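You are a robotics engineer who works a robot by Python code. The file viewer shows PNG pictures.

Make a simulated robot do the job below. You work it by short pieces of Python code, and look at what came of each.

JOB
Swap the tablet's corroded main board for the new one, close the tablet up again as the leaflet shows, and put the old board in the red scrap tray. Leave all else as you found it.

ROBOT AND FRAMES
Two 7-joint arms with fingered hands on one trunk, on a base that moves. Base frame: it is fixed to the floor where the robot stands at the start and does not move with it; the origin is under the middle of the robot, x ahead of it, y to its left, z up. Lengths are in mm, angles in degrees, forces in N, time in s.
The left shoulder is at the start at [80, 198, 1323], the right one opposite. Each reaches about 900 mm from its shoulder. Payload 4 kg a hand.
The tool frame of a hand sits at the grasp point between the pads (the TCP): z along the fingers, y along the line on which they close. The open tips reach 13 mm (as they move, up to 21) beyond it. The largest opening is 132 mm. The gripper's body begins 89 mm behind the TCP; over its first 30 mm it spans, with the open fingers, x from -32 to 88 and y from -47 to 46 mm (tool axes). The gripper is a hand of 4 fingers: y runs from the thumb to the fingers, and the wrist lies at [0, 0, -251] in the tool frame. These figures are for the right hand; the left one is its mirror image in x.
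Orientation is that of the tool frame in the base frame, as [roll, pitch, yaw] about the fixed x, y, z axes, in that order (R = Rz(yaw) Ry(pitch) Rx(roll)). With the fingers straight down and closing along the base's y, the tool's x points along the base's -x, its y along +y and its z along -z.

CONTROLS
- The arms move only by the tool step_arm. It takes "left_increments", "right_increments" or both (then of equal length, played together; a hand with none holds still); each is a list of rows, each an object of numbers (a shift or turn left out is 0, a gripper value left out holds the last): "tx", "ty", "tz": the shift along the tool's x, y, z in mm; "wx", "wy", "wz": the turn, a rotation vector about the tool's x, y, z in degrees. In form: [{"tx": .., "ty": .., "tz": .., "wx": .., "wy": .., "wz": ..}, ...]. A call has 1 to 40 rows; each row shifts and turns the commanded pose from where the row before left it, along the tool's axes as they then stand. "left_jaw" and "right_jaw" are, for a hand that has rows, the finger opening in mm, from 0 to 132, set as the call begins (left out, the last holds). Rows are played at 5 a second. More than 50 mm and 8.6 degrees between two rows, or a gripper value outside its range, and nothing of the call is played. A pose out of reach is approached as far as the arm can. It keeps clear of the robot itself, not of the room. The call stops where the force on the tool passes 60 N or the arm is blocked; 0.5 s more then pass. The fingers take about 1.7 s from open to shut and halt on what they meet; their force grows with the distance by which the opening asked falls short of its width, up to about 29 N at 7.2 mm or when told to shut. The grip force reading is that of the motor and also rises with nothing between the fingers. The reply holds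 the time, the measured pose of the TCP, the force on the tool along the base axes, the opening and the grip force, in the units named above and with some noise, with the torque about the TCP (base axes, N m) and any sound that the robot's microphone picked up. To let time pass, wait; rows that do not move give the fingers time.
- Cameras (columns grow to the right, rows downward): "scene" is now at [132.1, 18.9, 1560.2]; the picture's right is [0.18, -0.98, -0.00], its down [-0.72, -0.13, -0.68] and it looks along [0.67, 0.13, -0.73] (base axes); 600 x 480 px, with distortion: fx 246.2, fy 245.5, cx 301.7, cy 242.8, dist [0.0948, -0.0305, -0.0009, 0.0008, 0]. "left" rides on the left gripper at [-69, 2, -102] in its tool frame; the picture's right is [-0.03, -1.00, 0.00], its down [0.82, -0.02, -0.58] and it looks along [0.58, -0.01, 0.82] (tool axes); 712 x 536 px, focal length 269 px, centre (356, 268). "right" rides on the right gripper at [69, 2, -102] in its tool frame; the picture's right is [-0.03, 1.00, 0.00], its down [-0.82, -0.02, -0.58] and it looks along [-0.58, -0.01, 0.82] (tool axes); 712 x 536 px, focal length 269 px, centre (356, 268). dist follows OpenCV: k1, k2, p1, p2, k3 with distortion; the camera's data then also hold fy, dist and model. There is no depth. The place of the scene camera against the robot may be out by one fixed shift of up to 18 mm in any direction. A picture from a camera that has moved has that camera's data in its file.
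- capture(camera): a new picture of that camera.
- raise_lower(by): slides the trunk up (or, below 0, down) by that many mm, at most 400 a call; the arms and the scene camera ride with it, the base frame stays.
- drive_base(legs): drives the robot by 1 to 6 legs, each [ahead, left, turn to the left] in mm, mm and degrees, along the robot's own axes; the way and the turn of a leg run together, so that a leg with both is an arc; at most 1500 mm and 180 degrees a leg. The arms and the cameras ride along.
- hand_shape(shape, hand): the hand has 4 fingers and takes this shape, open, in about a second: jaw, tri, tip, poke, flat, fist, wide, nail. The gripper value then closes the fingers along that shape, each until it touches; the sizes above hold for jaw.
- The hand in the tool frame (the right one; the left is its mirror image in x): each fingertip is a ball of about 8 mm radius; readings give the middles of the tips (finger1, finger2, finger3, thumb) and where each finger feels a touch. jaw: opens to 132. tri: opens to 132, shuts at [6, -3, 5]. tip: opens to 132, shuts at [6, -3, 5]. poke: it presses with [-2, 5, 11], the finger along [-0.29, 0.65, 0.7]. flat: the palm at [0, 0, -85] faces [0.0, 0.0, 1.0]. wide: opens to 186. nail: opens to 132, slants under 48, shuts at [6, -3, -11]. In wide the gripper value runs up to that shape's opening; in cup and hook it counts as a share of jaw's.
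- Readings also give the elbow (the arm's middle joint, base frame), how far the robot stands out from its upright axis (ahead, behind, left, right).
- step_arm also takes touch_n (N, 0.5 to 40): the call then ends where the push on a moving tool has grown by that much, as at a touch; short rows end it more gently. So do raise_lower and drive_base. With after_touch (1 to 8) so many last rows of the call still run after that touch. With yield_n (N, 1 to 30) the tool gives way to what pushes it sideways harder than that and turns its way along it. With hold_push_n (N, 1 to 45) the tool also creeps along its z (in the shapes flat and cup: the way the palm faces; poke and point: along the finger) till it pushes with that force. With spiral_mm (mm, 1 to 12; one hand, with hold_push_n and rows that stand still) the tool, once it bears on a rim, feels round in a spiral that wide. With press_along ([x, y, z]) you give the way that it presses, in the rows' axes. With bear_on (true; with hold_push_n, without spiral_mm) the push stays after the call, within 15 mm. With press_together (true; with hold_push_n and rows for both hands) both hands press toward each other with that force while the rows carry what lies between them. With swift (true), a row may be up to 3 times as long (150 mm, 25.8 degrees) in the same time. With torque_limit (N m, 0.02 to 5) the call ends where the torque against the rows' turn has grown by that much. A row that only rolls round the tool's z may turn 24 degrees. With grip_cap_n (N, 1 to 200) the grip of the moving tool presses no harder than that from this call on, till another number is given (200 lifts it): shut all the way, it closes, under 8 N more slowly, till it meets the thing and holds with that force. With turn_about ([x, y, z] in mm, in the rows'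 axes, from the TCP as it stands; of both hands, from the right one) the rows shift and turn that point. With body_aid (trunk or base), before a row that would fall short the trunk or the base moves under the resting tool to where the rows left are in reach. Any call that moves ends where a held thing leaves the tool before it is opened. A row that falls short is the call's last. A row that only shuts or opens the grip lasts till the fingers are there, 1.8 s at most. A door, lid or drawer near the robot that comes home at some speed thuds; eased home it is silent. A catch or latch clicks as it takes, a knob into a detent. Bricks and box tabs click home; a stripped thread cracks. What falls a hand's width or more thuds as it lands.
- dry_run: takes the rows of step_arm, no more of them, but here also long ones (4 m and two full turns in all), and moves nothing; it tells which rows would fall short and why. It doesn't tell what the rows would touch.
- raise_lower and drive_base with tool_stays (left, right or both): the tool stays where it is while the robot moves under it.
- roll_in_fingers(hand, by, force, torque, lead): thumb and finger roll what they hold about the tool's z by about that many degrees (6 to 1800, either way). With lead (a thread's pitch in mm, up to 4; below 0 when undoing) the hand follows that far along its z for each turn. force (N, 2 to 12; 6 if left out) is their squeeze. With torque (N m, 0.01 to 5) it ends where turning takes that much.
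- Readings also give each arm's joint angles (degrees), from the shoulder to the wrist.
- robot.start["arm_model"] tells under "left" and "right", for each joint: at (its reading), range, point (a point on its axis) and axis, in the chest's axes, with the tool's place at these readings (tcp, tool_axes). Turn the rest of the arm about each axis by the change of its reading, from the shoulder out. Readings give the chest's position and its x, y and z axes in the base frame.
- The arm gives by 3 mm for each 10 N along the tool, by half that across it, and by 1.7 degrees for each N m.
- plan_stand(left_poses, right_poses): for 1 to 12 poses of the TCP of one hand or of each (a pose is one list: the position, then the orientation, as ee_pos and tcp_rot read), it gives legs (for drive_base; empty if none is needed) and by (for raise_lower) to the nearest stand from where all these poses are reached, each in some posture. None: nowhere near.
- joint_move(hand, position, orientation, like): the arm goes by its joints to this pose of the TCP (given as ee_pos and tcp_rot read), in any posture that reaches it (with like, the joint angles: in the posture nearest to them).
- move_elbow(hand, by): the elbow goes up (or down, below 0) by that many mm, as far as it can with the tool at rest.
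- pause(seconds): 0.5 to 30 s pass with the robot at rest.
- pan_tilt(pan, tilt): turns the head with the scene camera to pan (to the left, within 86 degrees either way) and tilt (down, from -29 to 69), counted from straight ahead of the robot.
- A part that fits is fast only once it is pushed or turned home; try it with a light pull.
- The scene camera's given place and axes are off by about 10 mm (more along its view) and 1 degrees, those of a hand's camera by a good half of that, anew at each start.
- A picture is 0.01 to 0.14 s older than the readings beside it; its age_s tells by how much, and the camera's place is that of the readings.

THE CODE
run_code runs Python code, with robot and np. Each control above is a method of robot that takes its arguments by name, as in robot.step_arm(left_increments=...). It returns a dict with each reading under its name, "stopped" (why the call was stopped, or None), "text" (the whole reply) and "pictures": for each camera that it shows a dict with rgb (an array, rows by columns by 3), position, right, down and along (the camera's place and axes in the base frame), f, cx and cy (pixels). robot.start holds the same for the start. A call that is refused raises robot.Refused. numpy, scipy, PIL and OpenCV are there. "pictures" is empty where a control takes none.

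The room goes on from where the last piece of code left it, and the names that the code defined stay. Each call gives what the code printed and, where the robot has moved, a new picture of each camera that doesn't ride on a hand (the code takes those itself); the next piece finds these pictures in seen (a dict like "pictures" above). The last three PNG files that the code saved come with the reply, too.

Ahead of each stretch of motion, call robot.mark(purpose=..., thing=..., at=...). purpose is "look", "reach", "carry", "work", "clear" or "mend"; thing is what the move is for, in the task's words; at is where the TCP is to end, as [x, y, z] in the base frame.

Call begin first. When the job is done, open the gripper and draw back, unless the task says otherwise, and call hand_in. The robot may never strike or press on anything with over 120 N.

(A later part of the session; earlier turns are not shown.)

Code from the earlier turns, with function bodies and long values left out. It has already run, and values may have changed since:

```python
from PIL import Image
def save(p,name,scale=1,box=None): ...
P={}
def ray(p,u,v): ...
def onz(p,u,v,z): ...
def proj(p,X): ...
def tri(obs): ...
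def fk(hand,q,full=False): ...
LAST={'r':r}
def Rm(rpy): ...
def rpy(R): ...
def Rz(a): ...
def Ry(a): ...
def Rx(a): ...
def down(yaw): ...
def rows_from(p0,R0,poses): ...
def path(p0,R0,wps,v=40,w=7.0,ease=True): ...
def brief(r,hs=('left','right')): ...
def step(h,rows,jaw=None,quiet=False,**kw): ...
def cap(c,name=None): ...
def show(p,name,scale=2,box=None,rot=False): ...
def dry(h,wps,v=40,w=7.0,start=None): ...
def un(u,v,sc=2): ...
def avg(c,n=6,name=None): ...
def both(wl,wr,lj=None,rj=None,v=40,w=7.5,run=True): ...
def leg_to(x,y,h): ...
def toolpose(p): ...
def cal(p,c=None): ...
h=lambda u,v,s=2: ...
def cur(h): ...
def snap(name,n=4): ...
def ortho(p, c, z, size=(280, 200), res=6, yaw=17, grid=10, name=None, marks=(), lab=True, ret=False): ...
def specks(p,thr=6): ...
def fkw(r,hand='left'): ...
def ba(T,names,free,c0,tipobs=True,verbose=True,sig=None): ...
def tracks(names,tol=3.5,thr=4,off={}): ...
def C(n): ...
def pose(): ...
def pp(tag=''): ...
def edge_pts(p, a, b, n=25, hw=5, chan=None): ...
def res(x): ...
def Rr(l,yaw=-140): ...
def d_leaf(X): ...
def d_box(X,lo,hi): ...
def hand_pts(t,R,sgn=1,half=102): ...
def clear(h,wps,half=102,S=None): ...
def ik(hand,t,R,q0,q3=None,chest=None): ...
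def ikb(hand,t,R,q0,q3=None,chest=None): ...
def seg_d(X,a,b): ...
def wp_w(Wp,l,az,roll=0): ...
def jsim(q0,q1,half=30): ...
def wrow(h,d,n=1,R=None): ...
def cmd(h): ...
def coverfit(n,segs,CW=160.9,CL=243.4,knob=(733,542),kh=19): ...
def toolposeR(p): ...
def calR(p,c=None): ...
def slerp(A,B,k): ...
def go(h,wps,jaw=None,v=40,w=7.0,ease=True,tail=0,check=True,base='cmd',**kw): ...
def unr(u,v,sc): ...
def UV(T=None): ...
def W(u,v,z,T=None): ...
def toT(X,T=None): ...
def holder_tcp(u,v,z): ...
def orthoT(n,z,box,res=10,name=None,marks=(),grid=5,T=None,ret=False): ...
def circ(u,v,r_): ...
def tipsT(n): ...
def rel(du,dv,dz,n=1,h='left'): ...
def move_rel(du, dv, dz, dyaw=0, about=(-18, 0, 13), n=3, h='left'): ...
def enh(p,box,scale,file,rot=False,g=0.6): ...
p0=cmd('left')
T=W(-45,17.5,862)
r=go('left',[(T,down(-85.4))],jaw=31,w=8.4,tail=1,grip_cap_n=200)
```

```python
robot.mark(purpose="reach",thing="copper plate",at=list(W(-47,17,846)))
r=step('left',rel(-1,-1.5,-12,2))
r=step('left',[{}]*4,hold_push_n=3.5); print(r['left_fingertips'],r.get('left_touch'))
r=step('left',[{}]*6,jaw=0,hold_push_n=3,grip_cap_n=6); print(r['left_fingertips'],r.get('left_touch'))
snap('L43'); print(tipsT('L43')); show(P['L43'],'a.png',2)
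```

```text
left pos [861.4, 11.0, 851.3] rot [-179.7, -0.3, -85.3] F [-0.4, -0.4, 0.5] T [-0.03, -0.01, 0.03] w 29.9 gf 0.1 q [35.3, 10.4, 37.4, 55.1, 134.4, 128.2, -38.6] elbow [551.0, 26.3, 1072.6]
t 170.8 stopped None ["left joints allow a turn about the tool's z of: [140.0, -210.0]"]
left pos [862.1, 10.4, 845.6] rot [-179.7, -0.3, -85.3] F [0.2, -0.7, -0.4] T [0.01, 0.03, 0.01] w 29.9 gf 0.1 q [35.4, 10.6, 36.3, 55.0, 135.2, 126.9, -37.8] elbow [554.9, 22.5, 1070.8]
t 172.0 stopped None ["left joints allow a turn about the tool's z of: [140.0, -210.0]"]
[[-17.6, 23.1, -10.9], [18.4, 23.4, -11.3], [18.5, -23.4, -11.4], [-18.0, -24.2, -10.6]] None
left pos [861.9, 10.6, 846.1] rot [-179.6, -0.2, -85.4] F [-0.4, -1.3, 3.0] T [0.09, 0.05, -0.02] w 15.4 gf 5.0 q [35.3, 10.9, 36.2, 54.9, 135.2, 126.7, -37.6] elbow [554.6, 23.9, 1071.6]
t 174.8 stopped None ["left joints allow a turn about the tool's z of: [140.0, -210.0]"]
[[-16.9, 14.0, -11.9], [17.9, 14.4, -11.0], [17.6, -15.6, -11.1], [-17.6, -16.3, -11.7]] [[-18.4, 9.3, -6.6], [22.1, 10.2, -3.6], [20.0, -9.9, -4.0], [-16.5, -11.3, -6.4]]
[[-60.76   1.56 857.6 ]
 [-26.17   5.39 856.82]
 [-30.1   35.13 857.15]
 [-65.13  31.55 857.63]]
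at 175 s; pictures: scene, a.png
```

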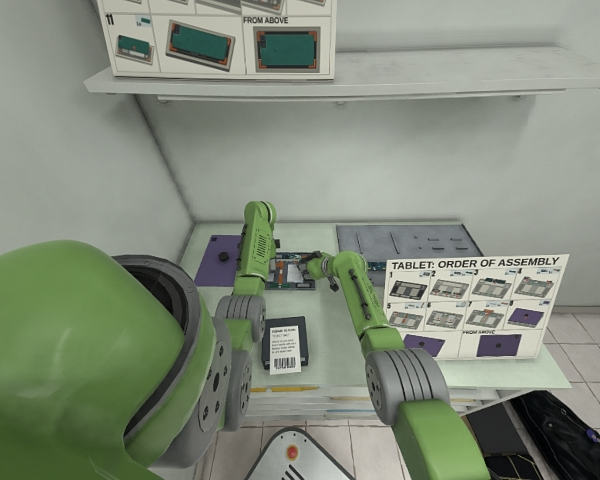

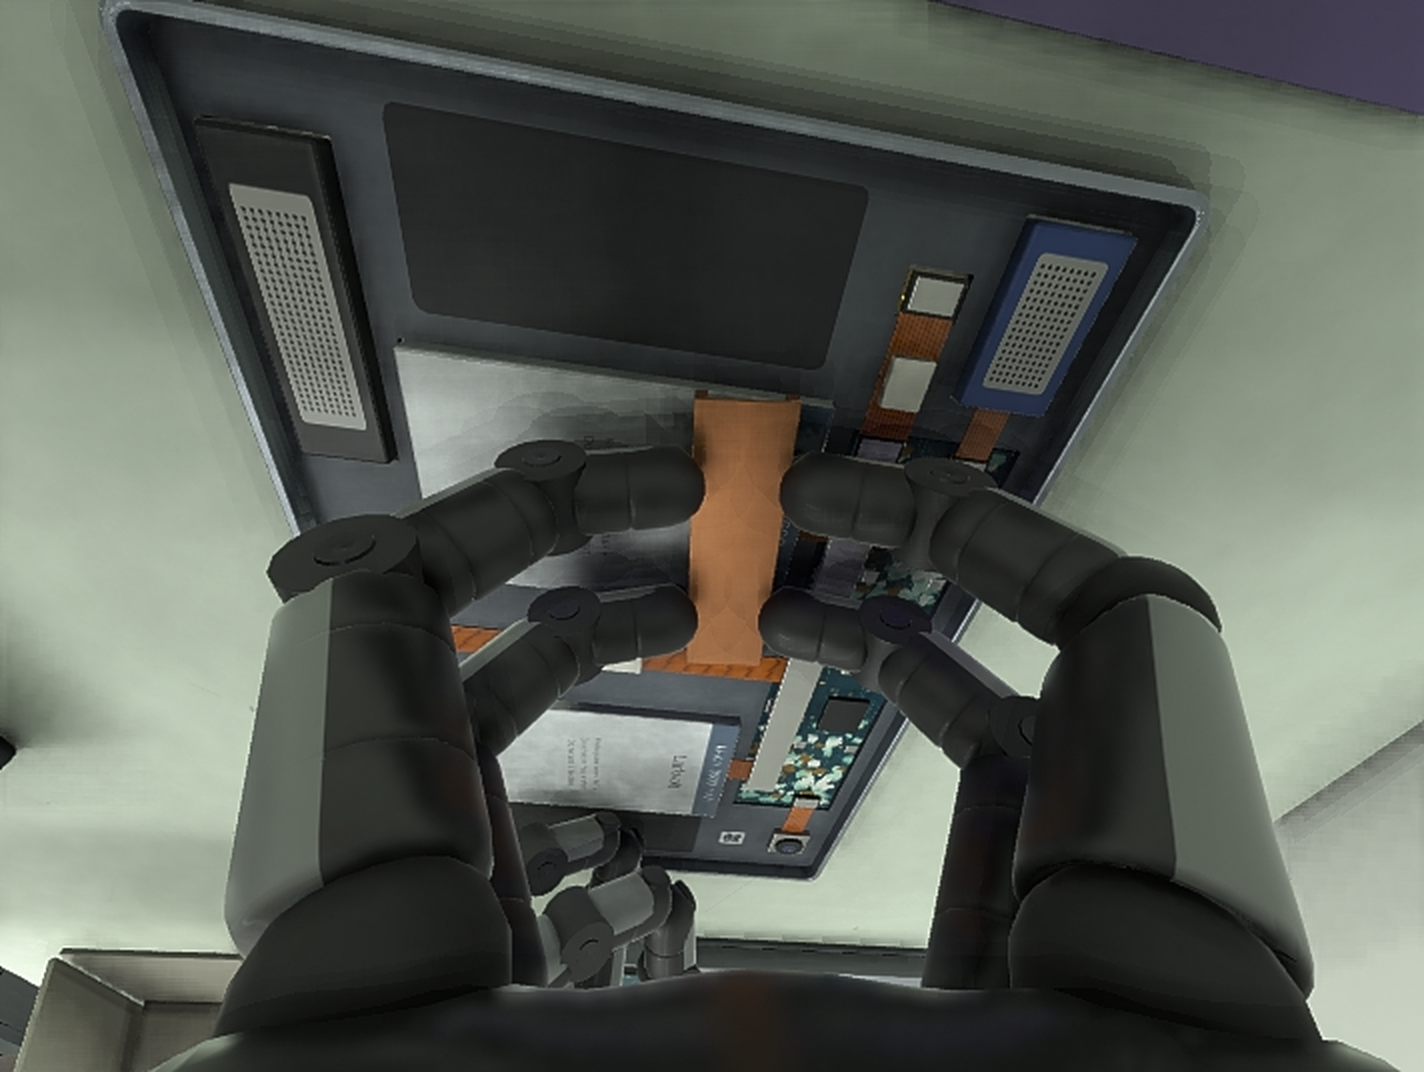

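```python
r=step('left',[{}]*3,hold_push_n=3,grip_cap_n=10); print(r['left_fingertips'],r.get('left_touch'))
robot.mark(purpose="carry",thing="copper plate",at=[620,115,841])
r=step('left',rel(0,0,10,2)+[{}]); print(r['left_fingertips'],r.get('left_touch'))
snap('L44'); print(tipsT('L44')); show(P['L44'],'a.png',2)
```

```text
left pos [861.8, 10.4, 846.1] rot [-179.6, -0.2, -85.4] F [-0.6, 0.9, 4.0] T [0.08, -0.01, 0.0] w 15.4 gf 4.4 q [35.3, 10.8, 36.2, 54.9, 135.2, 126.7, -37.6] elbow [553.0, 24.8, 1070.8]
t 175.8 stopped None ["left joints allow a turn about the tool's z of: [140.0, -210.0]"]
[[-16.9, 14.0, -11.9], [17.9, 14.4, -11.0], [17.6, -15.6, -11.1], [-17.6, -16.3, -11.7]] [[-17.6, 9.0, -5.7], [21.3, 9.1, -4.3], [20.4, -9.9, -4.2], [-16.8, -10.9, -5.6]]
left pos [860.6, 11.5, 855.6] rot [-179.6, -0.3, -85.4] F [-1.0, 0.2, 0.0] T [0.03, 0.02, 0.03] w 15.1 gf 4.4 q [35.5, 10.1, 37.8, 55.3, 134.1, 128.7, -39.0] elbow [555.3, 26.2, 1073.8]
t 176.4 stopped None ["left joints allow a turn about the tool's z of: [140.0, -220.0]"]
[[-17.9, 14.0, -11.2], [17.9, 14.4, -11.0], [17.6, -15.6, -11.1], [-17.6, -16.3, -11.7]] [[-16.8, 9.4, -5.1], [22.9, 10.4, -3.3], [19.4, -9.7, -4.1], [-16.1, -11.6, -5.0]]
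[[-63.09   0.39 864.96]
 [-27.5    4.32 864.94]
 [-31.43  34.06 865.26]
 [-66.46  30.5  865.7 ]]
at 176 s; pictures: scene, a.png
```

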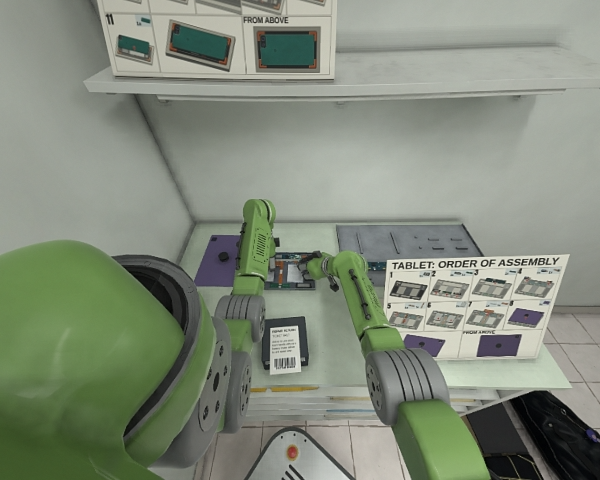

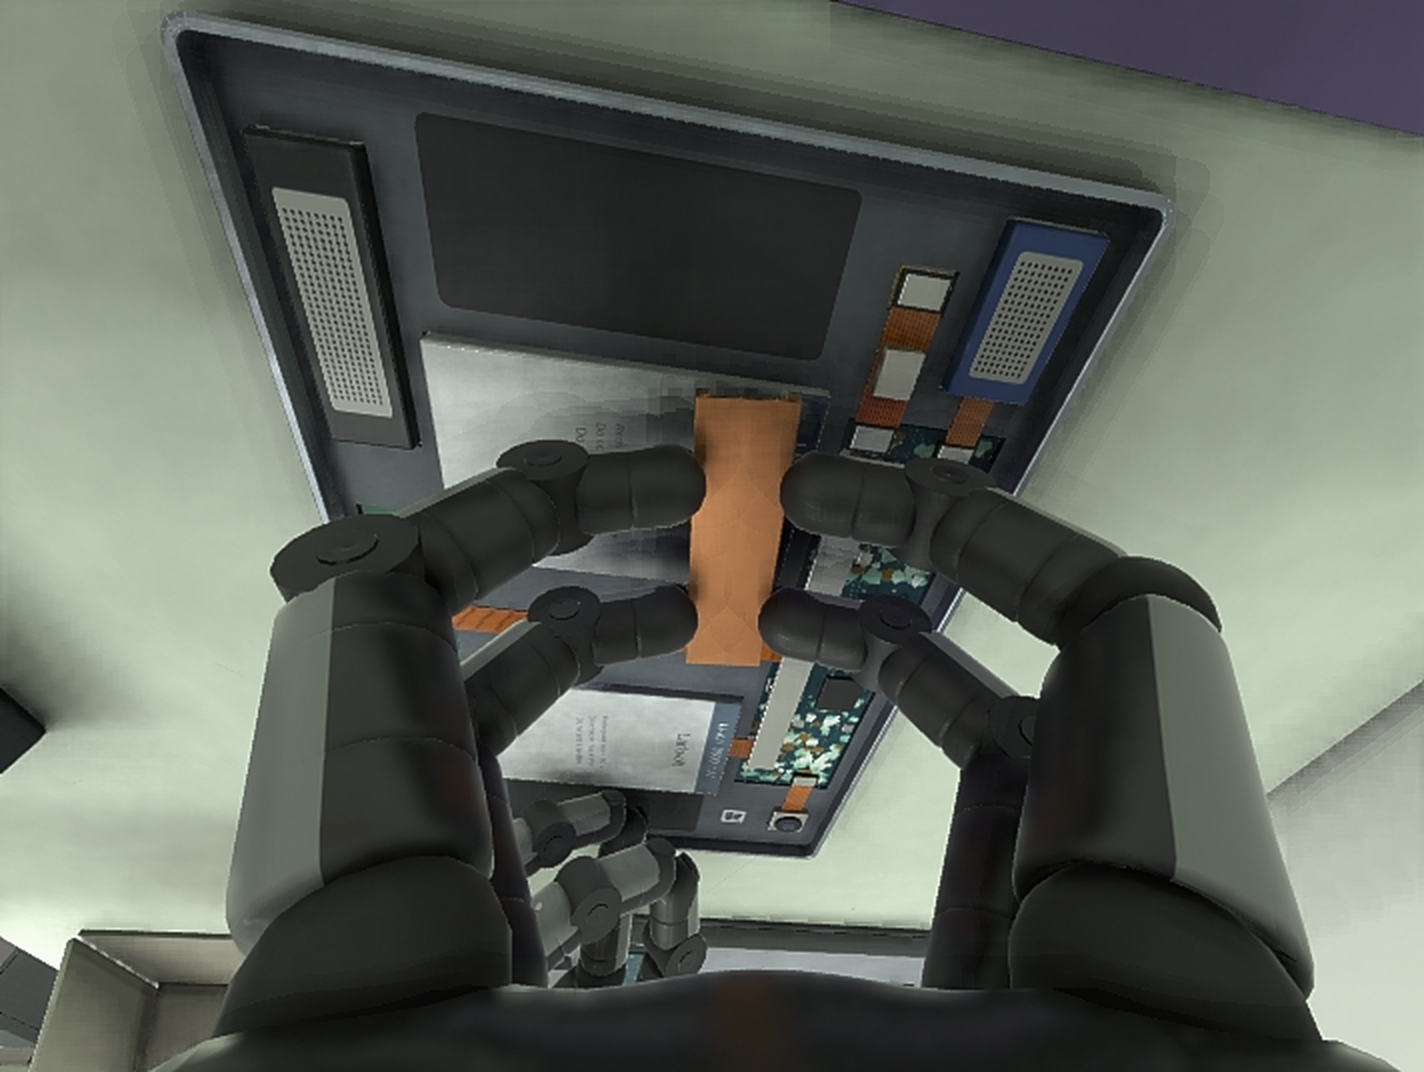

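```python
p0=cmd('left'); print(p0)
r=go('left',[(p0+[-20,12,6],None),((740,95,860),down(-90)),((630,115,851),down(-92.25)),((620,115,845),None)],v=34)
print(r['left_fingertips'],r.get('left_touch'))
if not r['stopped']:
    r=step('left',rel(0,0,-8,4),touch_n=1.5); print(r['left_fingertips'],r.get('left_touch'))
snap('L45'); show(P['L45'],'a.png',2)
```

```text
[861.22  10.38 854.99]
left pos [621.4, 114.5, 845.3] rot [179.9, -0.2, -92.5] F [0.0, 0.8, -0.2] T [0.0, -0.01, -0.01] w 15.0 gf 4.7 q [56.1, -43.7, 57.3, 92.5, 129.7, 134.9, -71.1] elbow [332.5, 17.1, 1047.8]
t 178.8 stopped None ["left joints allow a turn about the tool's z of: [100.0, -260.0]"]
[[-17.9, 14.0, -11.2], [17.9, 14.4, -11.0], [17.6, -15.6, -11.1], [-17.6, -16.3, -11.7]] [[-15.7, 9.8, -5.3], [22.6, 9.7, -4.3], [18.8, -9.7, -4.4], [-16.1, -11.1, -5.4]]
left pos [620.2, 115.6, 839.8] rot [179.7, -0.1, -92.6] F [0.5, -0.5, 0.0] T [-0.01, -0.03, -0.01] w 14.5 gf 5.0 q [56.5, -43.4, 56.2, 92.5, 130.5, 133.7, -70.7] elbow [334.7, 18.1, 1047.7]
t 180.2 stopped stopped in row 4 (left hand): the force on the tool changed by as much as was asked; the commanded pose now lies on the row's line, as far along as the tool got ["left joints allow a turn about the tool's z of: [100.0, -260.0]", "stopped in row 4 (left hand): the force on the tool changed by as much as was asked; the commanded pose now lies on the row's line, as far along as the tool got"]
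[[-17.9, 13.0, -10.9], [17.9, 14.4, -11.0], [17.6, -15.6, -11.1], [-17.6, -16.3, -11.7]] [[-17.9, 9.5, -5.3], [22.9, 9.8, -3.6], [17.4, -9.7, -3.9], [-16.9, -10.6, -3.7]]
at 180 s; pictures: scene, a.png
```

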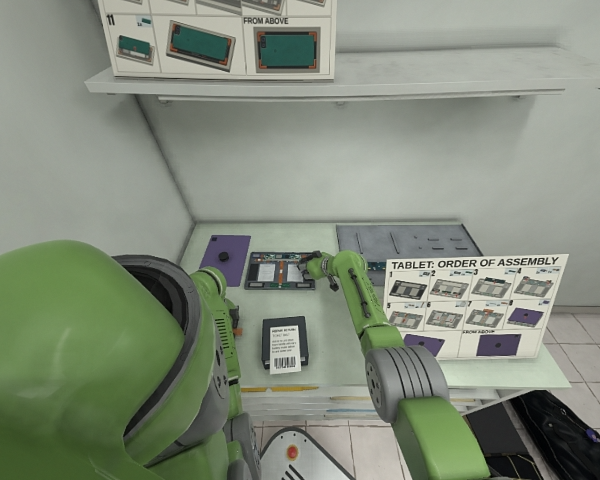

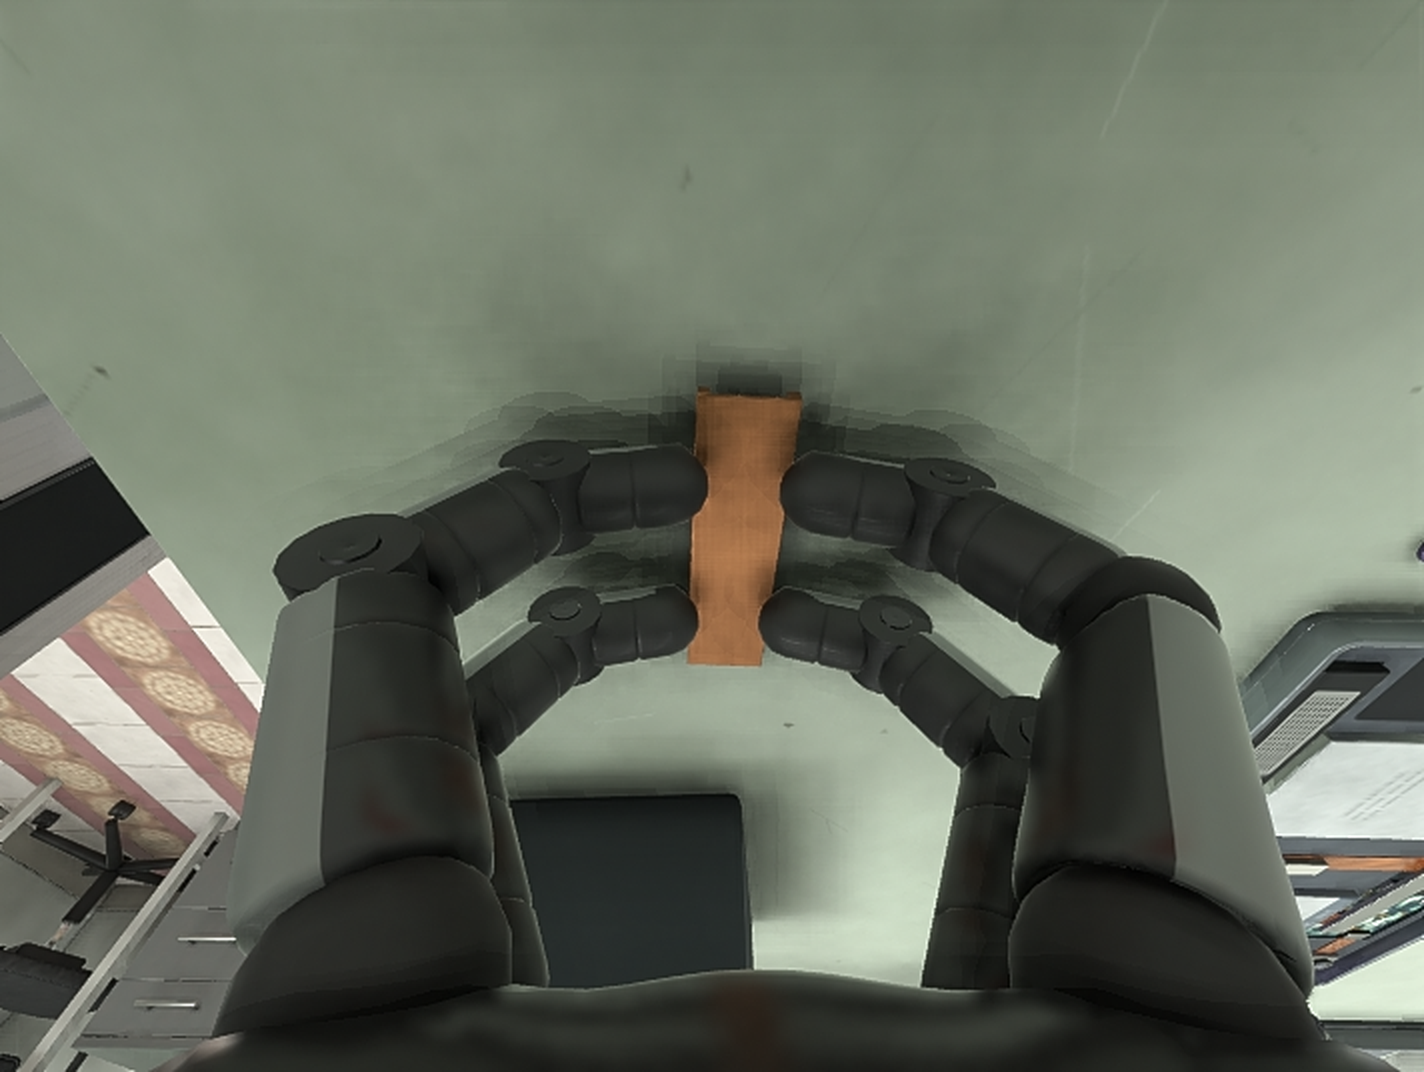

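```python
LAY={}
LAY['plate']=(cmd('left'),cur('left')[1]); print(LAY['plate'][0])
robot.mark(purpose="clear",thing="copper plate",at=[622,114,855])
r=step('left',[{}]*2+rel(0,0,6,1),jaw=23,grip_cap_n=200)
snap('L46',2)
T=W(8.5,44.3,857)
robot.mark(purpose="reach",thing="grey strip",at=list(W(8.5,44.3,844)))
p0=cmd('left')
r=go('left',[(p0+[8,-4,14],None),((760,40,872),None),(T+[-10,6,6],None),(T,None)],v=42,tail=1,jaw=19)
snap('L47'); print(tipsT('L47')); show(P['L47'],'a.png',2)
orthoT('L47',848.3,(-70,70,20,85),9,'c.png',grid=10); show(P['L46'],'b.png',1.5)
```

```text
[620.56 115.54 840.08]
left pos [621.4, 116.1, 847.1] rot [179.8, 0.0, -92.6] F [-0.3, 0.2, 0.4] T [-0.01, -0.02, 0.01] w 23.3 gf 0.1 q [56.4, -43.9, 57.5, 92.5, 129.5, 135.1, -71.5] elbow [332.9, 20.1, 1046.4]
t 181.9 stopped None ["left joints allow a turn about the tool's z of: [100.0, -260.0]"]
left pos [889.5, -44.4, 853.8] rot [179.7, 0.2, -92.4] F [-0.5, 0.3, 1.0] T [0.0, 0.02, -0.02] w 18.8 gf 0.0 q [29.3, 20.9, 30.6, 48.3, 136.2, 124.6, -37.6] elbow [584.2, 1.0, 1091.9]
t 184.5 stopped None ["left joints allow a turn about the tool's z of: [140.0, -210.0]"]
[[ -9.51  30.56 866.97]
 [ 25.98  30.13 866.62]
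 [ 26.1   63.83 866.35]
 [-10.49  65.77 866.99]]
at 185 s; pictures: scene, a.png, c.png, b.png
```

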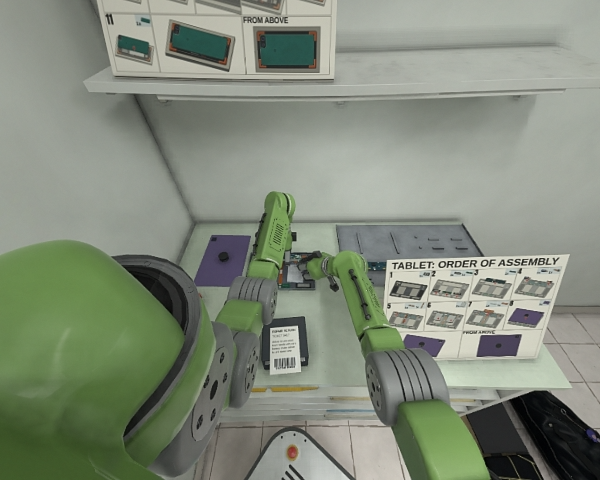

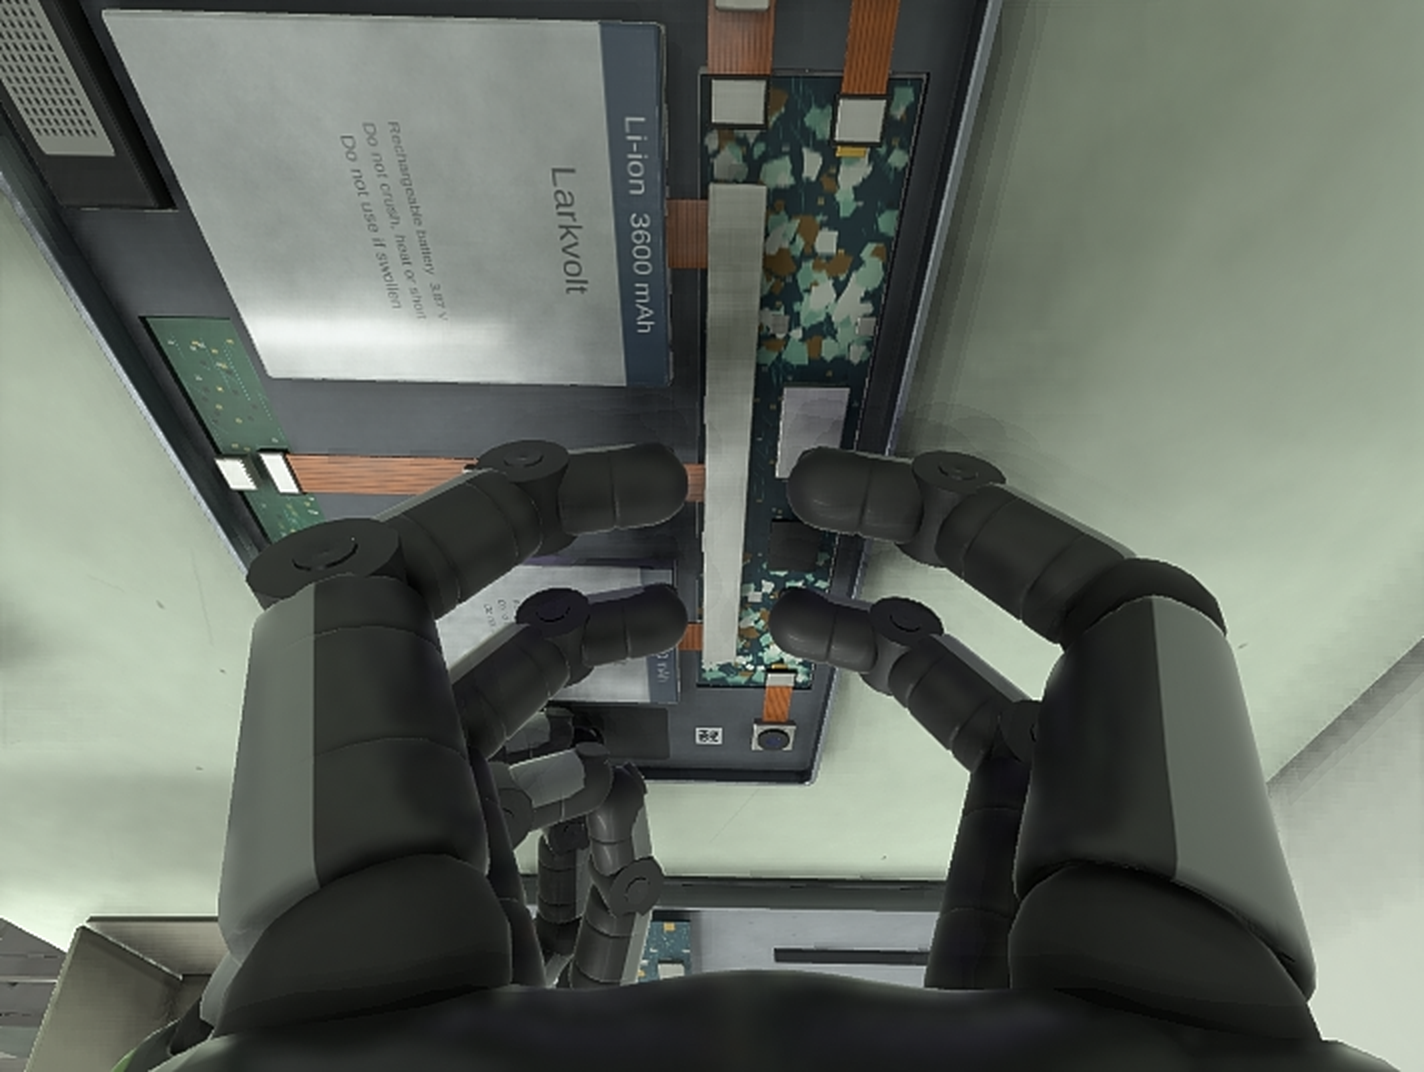

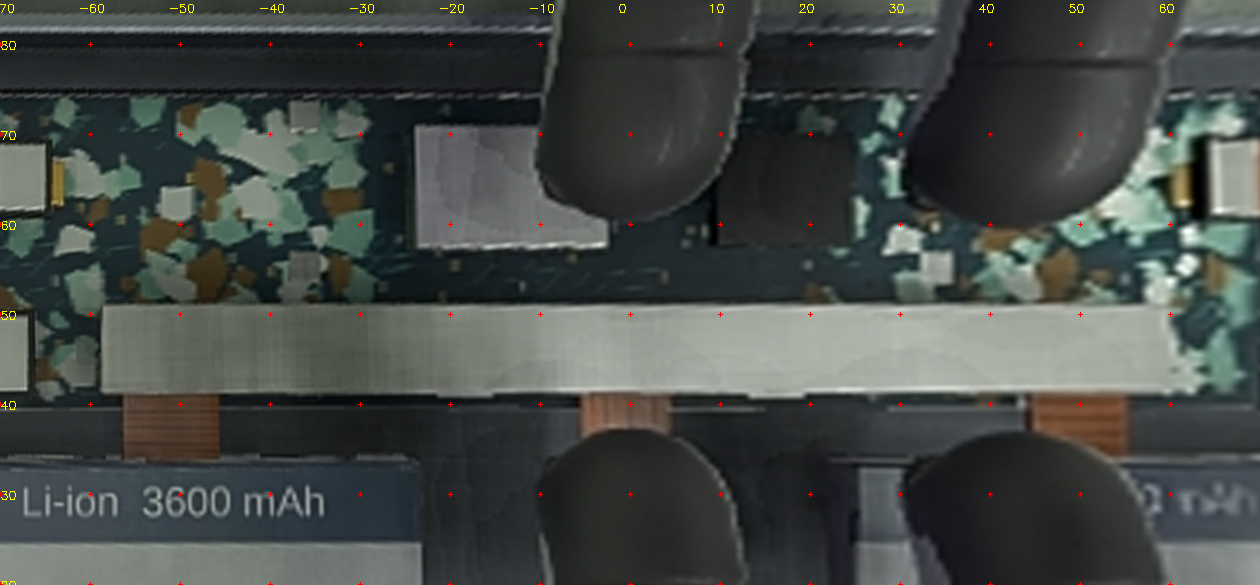

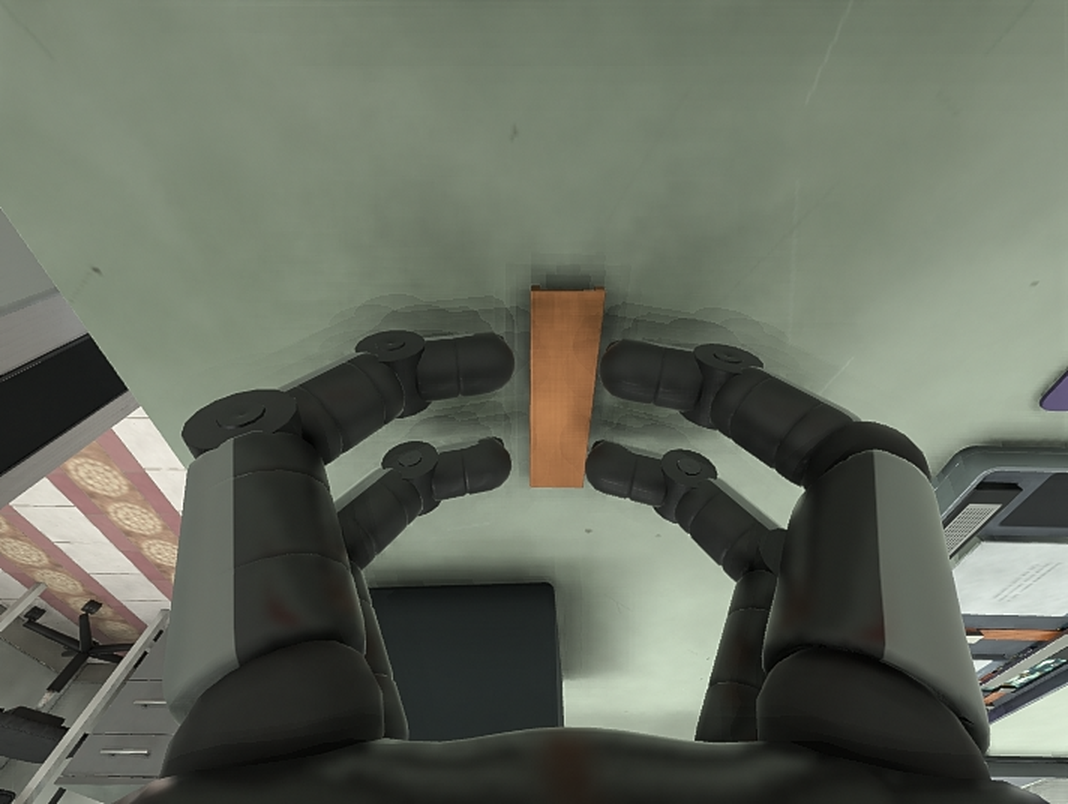

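```python
P['strip_ref']=P['L47']
print(cmd('left'))
r=step('left',rel(0.3,-1.2,-8,2),jaw=15)
r=step('left',[{}]*5,hold_push_n=4); print(r['left_fingertips'],r.get('left_touch'))
snap('L48',2); print(tipsT('L48'))
r=step('left',[{}]*4,jaw=0,hold_push_n=4,grip_cap_n=12); print(r['left_fingertips'],r.get('left_touch'))
snap('L49'); print(tipsT('L49')); show(P['L49'],'a.png',2)
```

```text
[887.21 -43.97 856.03]
left pos [887.9, -44.7, 848.5] rot [179.7, 0.2, -92.4] F [0.4, -0.5, -0.1] T [0.0, -0.01, 0.0] w 14.3 gf 0.0 q [29.2, 20.7, 29.7, 48.6, 137.1, 123.2, -36.7] elbow [585.2, -1.8, 1088.1]
t 185.4 stopped None ["left joints allow a turn about the tool's z of: [140.0, -210.0]"]
left pos [887.9, -44.4, 844.6] rot [179.8, 0.1, -92.6] F [-1.0, 0.2, 4.7] T [-0.07, 0.04, -0.06] w 15.1 gf 0.1 q [29.3, 21.0, 29.1, 48.5, 137.7, 122.3, -36.3] elbow [581.2, 1.6, 1088.5]
t 186.5 stopped None ["left joints allow a turn about the tool's z of: [140.0, -210.0]"]
[[-18.3, 15.0, -11.0], [17.9, 14.3, -11.8], [18.3, -15.2, -11.0], [-19.1, -14.7, -11.2]] [None, [17.7, 15.0, -3.9], None, [-18.8, -14.0, -3.4]]
[[-10.82  30.58 856.17]
 [ 25.38  31.07 856.93]
 [ 25.95  60.57 856.08]
 [-11.45  60.28 856.32]]
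left pos [889.7, -45.2, 844.2] rot [179.8, 0.1, -92.5] F [3.2, 0.9, 1.2] T [0.0, 0.04, 0.01] w 0.1 gf 12.3 q [29.3, 21.1, 28.9, 48.4, 137.8, 122.0, -36.1] elbow [581.2, 1.6, 1088.5]
t 188.2 stopped None ["left joints allow a turn about the tool's z of: [140.0, -210.0]", 'heard: pop']
[[-18.0, 3.9, -12.7], [18.8, 3.3, -12.3], [18.3, -6.2, -12.3], [-19.4, -7.2, -11.3]] None
[[-11.56  42.86 855.71]
 [ 25.24  43.29 855.16]
 [ 24.79  52.79 855.14]
 [-12.91  53.96 854.29]]
at 188 s; pictures: scene, a.png
```

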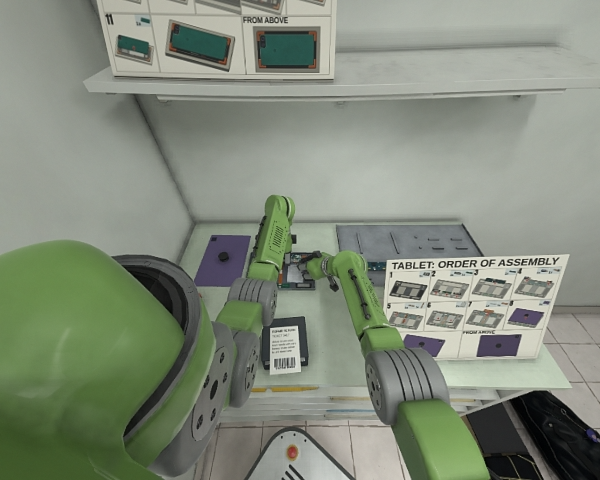

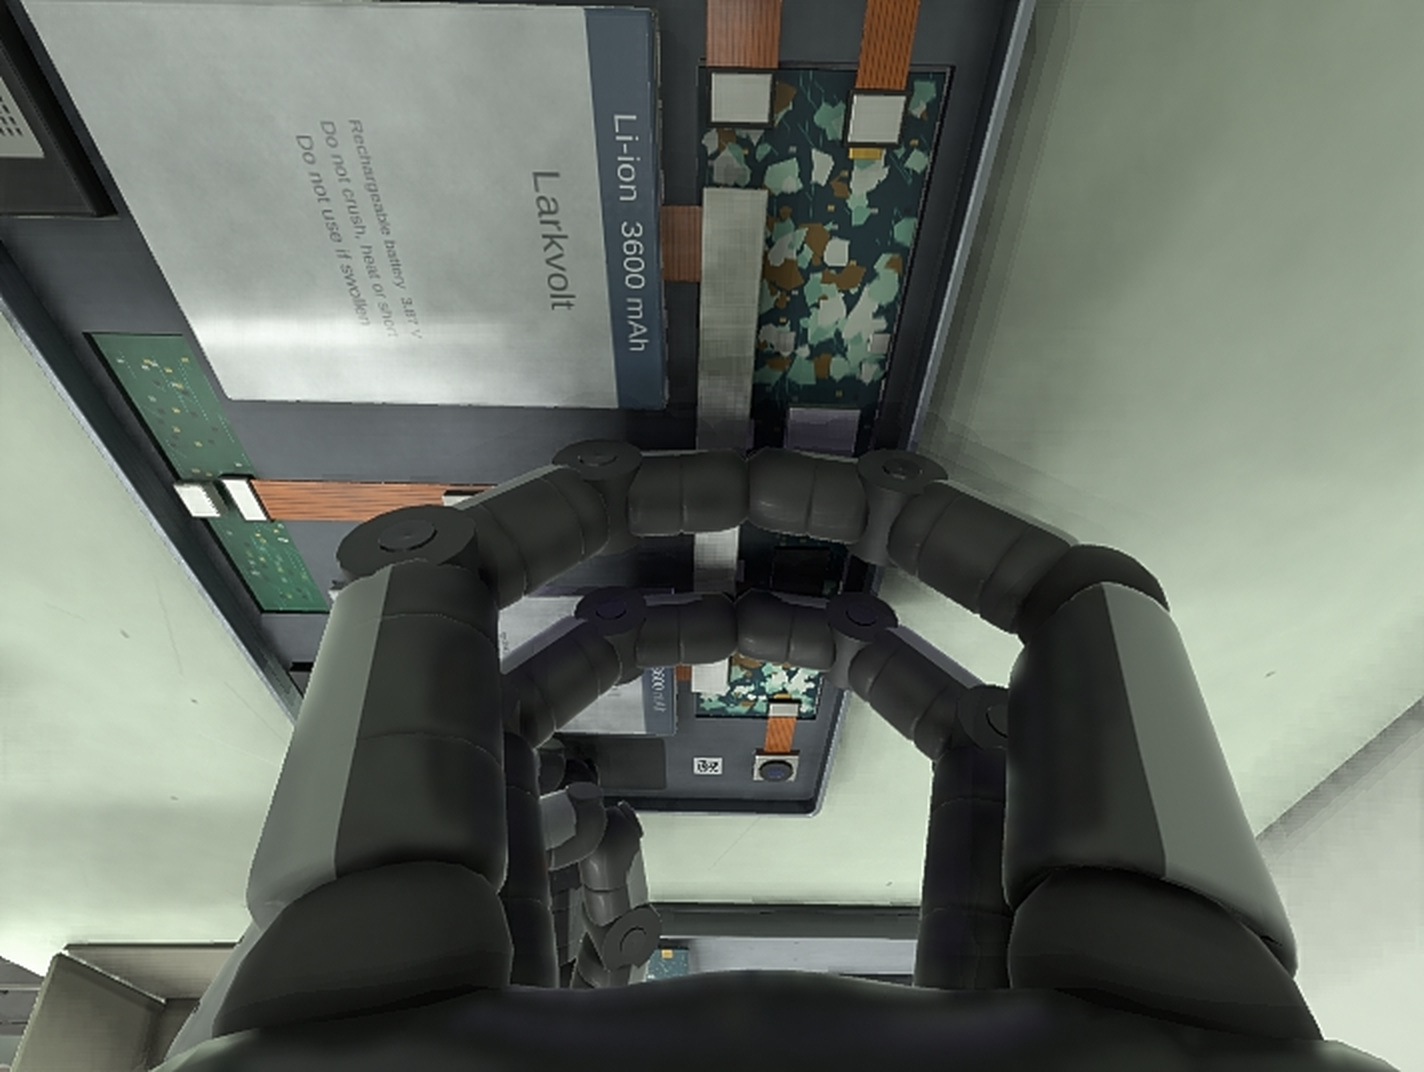

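```python
a=orthoT('L48',848.3,(-70,70,25,65),9,None,grid=10); b=orthoT('L49',848.3,(-70,70,25,65),9,None,grid=10)
Image.fromarray(np.vstack([a,b])).save('c.png')
avg('right',8,'R49'); enh(P['R49'],(300,205,440,285),9,'b.png',rot=True)
enh(P['L49'],(290,190,450,360),6,'a.png')
print(LAST['r']['text'])
```

```text
time_s: 188.2
left_ee_pos: [889.7, -45.2, 844.2]
left_tcp_rot: [179.8, 0.1, -92.5]
left_ft_force: [3.2, 0.9, 1.2]
left_mean force: [1.09, 0.06, 2.37]
left_ft_torque: [0.0, 0.04, 0.01]
left_grip_width: 0.1
left_grip_force: 12.3
left_shape: nail
left_fingertips: [[-18.0, 3.9, -12.7], [18.8, 3.3, -12.3], [18.3, -6.2, -12.3], [-19.4, -7.2, -11.3]]
left_joint angles: [29.3, 21.1, 28.9, 48.4, 137.8, 122.0, -36.1]
left_elbow: [581.2, 1.6, 1088.5]
right_ee_pos: [841.8, -122.7, 871.3]
right_tcp_rot: [-179.5, 45.1, -139.4]
right_ft_force: [-1.2, -0.4, 13.3]
right_mean force: [-1.47, 0.54, 12.69]
right_still pressing with: 12
right_ft_torque: [-0.08, 0.1, -0.01]
right_grip_width: 0.2
right_grip_force: 5.8
right_shape: tip
right_fingertips: [[18.3, 4.0, 5.1], [-18.0, 6.2, 5.9], [-18.4, -5.6, 5.9], [18.1, -7.0, 4.5]]
right_touch: [[21.5, 0.7, 10.1], -, -, -]
right_joint angles: [-42.2, 46.4, 7.7, 25.6, 49.1, -53.7, -128.9]
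right_elbow: [405.8, -259.5, 1138.8]
left joints allow a turn about the tool's z of: [140.0, -210.0]
trunk travel left (down, up): [-733.0, 107.0]
robot x, y, heading: [191.9, -73.6, -37.7]
stands out: [601.0, 275.0, 536.0, 292.0]
chest position: [191.8, -74.4, 1324.2]
chest axes: [[0.7898, -0.6134, -0.0016], [0.6134, 0.7898, -0.0012], [0.002, 0.0, 1.0]]
head pan, tilt: [36.0, 48.1]
heard: pop
at 188 s; pictures: c.png, b.png, a.png
```

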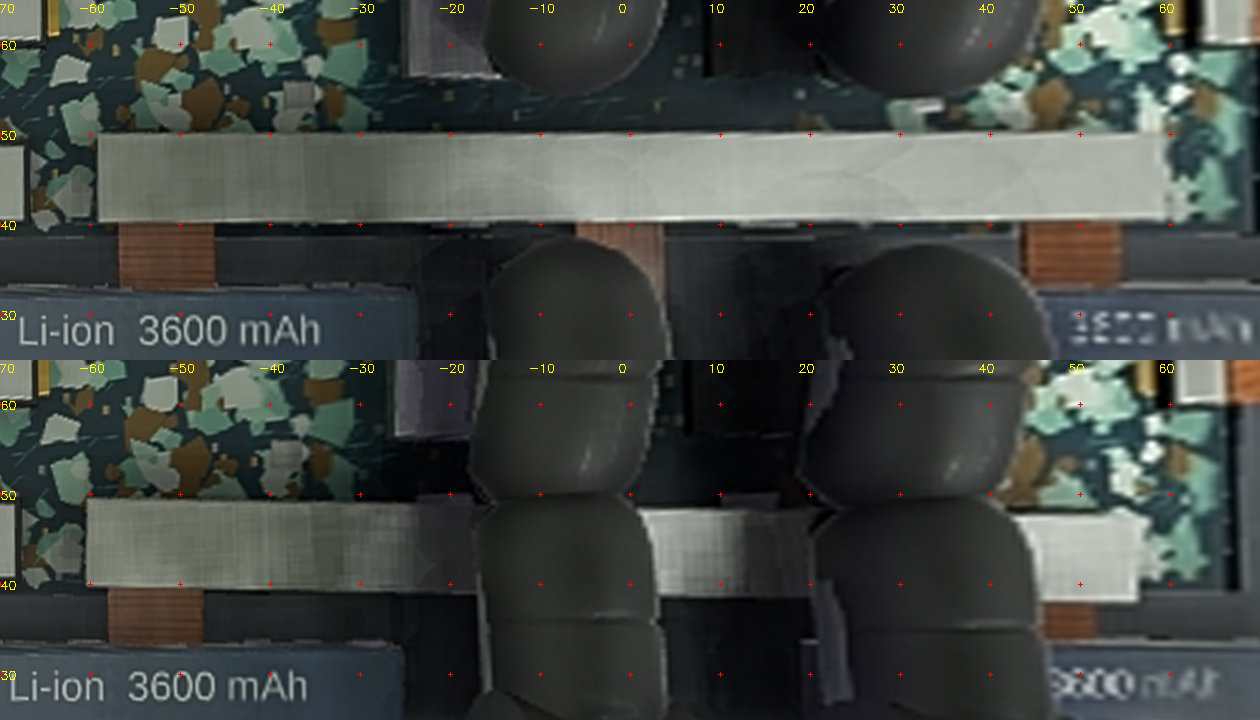

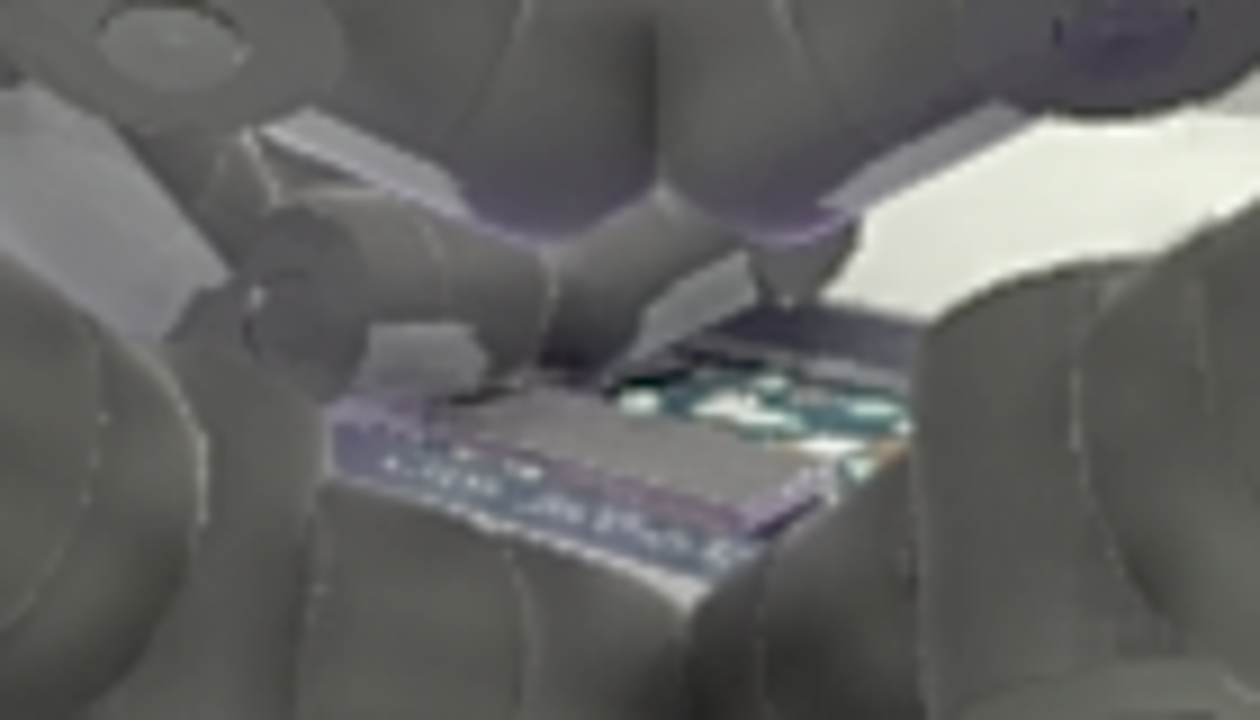

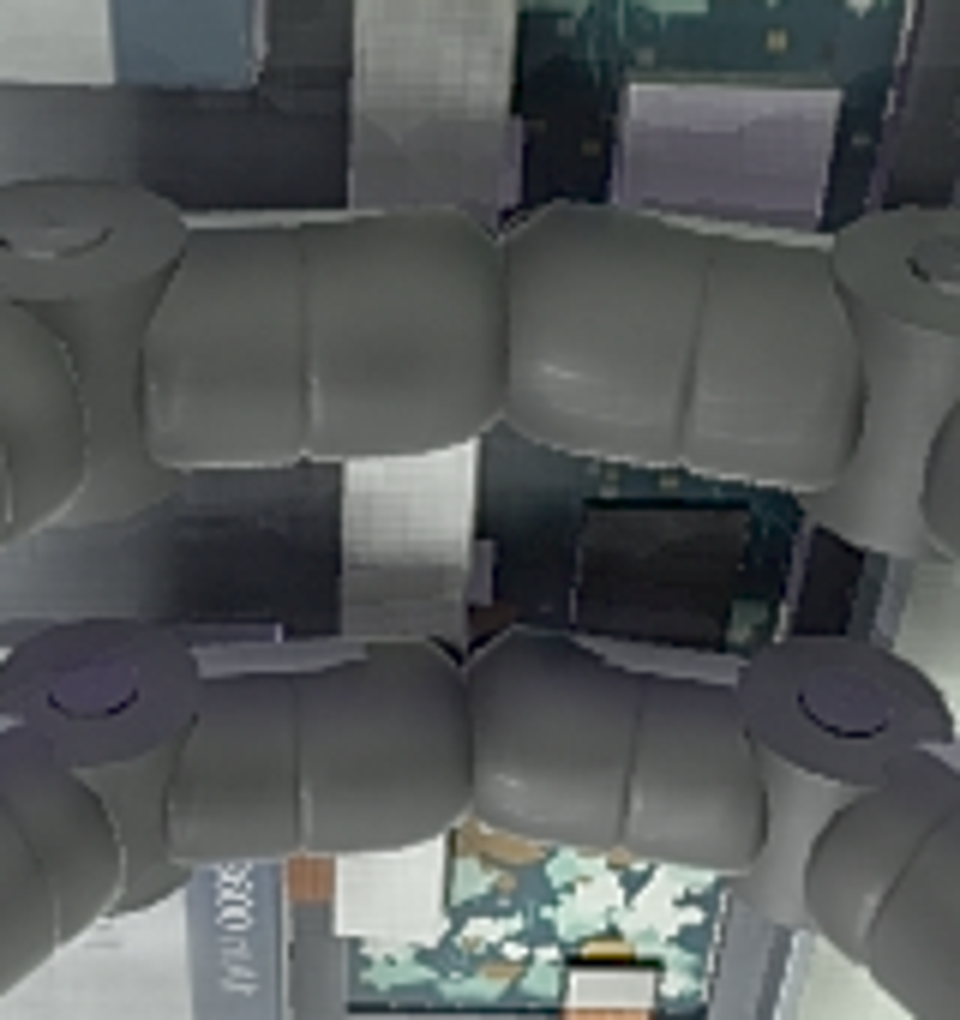

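```python
robot.mark(purpose="mend",thing="grey strip",at=list(W(-8.5,44,843)))
print(toT(cmd('left')),toT(cur('left')[0]))
rows=rel(0,0,4,1)+rel(-8,-0.6,1,1)+rel(-8.5,-0.6,-1.5,1)
rows[1]=dict(rows[1],wy=-0.7); rows[2]=dict(rows[2],wy=-0.7)
r=step('left',rows+[{}],jaw=10,grip_cap_n=200)
snap('L50'); print(tipsT('L50'),toT(cmd('left')),toT(cur('left')[0]))
orthoT('L50',848.3,(-70,70,20,75),9,'c.png',grid=10)
```

```text
[  7.08  45.13 842.35] [  6.41  46.65 842.93]
left pos [888.1, -27.5, 844.6] rot [179.6, 1.4, -92.4] F [0.6, -0.3, -0.5] T [-0.01, -0.02, 0.0] w 9.6 gf 0.0 q [30.5, 20.5, 29.8, 48.4, 136.1, 122.9, -37.9] elbow [581.5, 6.3, 1089.6]
t 189.2 stopped None ["left joints allow a turn about the tool's z of: [140.0, -210.0]"]
[[-28.55  33.86 856.49]
 [  8.24  32.24 855.67]
 [  8.02  59.54 855.28]
 [-28.37  59.26 856.4 ]] [ -9.27  44.1  845.72] [-10.09  46.26 845.18]
at 189 s; pictures: scene, c.png
```

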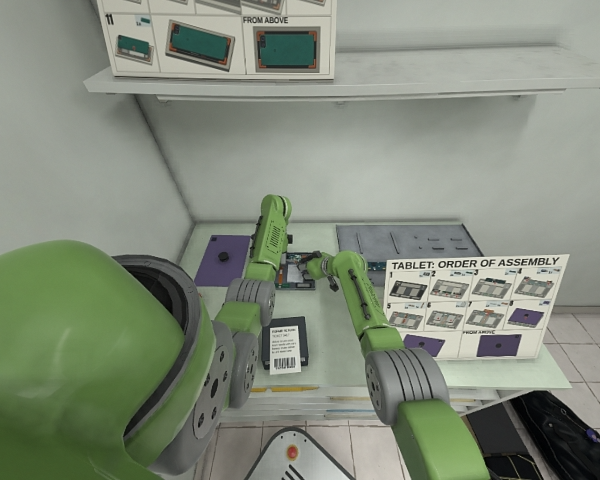

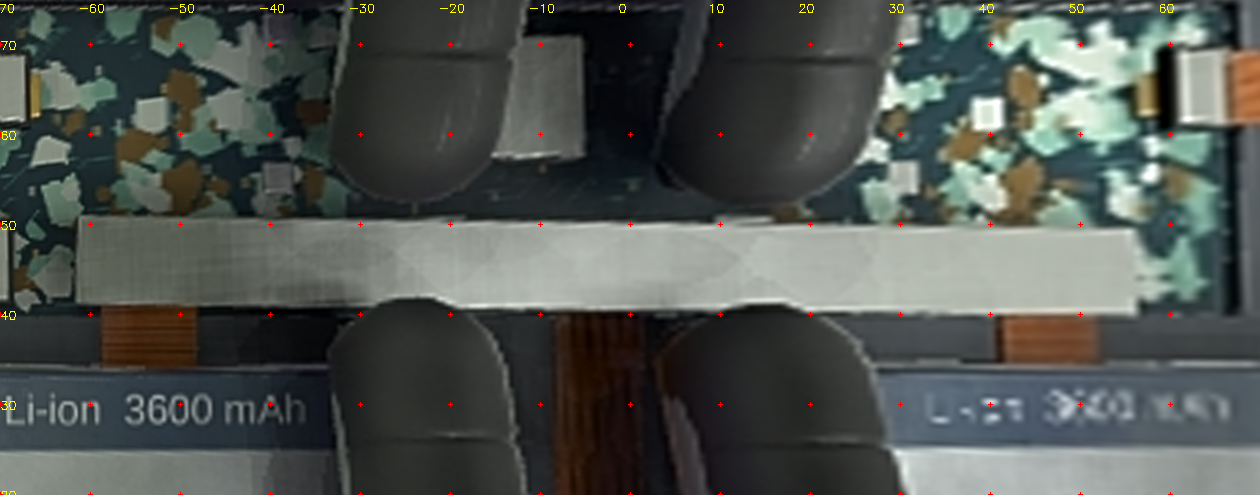

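```python
r=step('left',rel(-0.7,-0.3,-1,1)+[{}]*5,hold_push_n=9); print(r['left_fingertips'],r.get('left_touch'))
snap('L51',2); print(tipsT('L51'))
r=step('left',[{}]*4,jaw=0,hold_push_n=8,grip_cap_n=6); print(r['left_fingertips'],r.get('left_touch'))
snap('L52'); print(tipsT('L52'))
a=orthoT('L51',848.3,(-70,70,25,65),9,None,grid=10); b=orthoT('L52',848.3,(-70,70,25,65),9,None,grid=10)
Image.fromarray(np.vstack([a,b])).save('c.png')
avg('right',8,'R52'); enh(P['R52'],(300,205,440,285),9,'b.png',rot=True)
```

```text
left pos [888.6, -26.9, 843.2] rot [179.9, 1.6, -92.3] F [-2.9, -0.2, 9.2] T [0.15, 0.09, 0.06] w 10.4 gf 0.1 q [30.4, 20.9, 29.2, 48.2, 136.3, 122.0, -37.2] elbow [586.0, 5.6, 1086.3]
t 190.9 stopped None ["left joints allow a turn about the tool's z of: [140.0, -210.0]"]
[[-17.9, 13.0, -12.3], [18.1, 14.0, -10.9], [17.8, -13.3, -10.6], [-18.4, -12.8, -11.5]] [[-18.3, 13.3, -3.6], None, [19.1, -12.3, -3.3], [-15.5, -13.4, -2.6]]
[[-27.12  32.71 855.69]
 [  8.82  31.67 853.2 ]
 [  8.54  58.97 852.88]
 [-27.62  58.51 854.88]]
left pos [889.0, -28.4, 844.0] rot [180.0, 1.3, -92.5] F [1.2, -2.9, 5.8] T [0.0, 0.0, -0.06] w 2.5 gf 5.8 q [30.6, 20.8, 29.2, 48.3, 136.7, 121.9, -37.4] elbow [586.0, 5.6, 1086.3]
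t 192.1 stopped None ["left joints allow a turn about the tool's z of: [140.0, -210.0]", 'heard: snap']
[[-18.2, 5.0, -13.5], [18.3, 11.1, -10.5], [17.6, -9.6, -11.4], [-18.9, -9.7, -11.1]] [None, [15.5, 5.9, -4.3], [21.5, -4.5, -4.4], [-16.1, -2.4, -6.3]]
[[-26.88  40.99 856.73]
 [  9.51  34.72 852.87]
 [  8.93  55.42 853.78]
 [-27.57  55.69 854.34]]
at 192 s; pictures: scene, c.png, b.png
```

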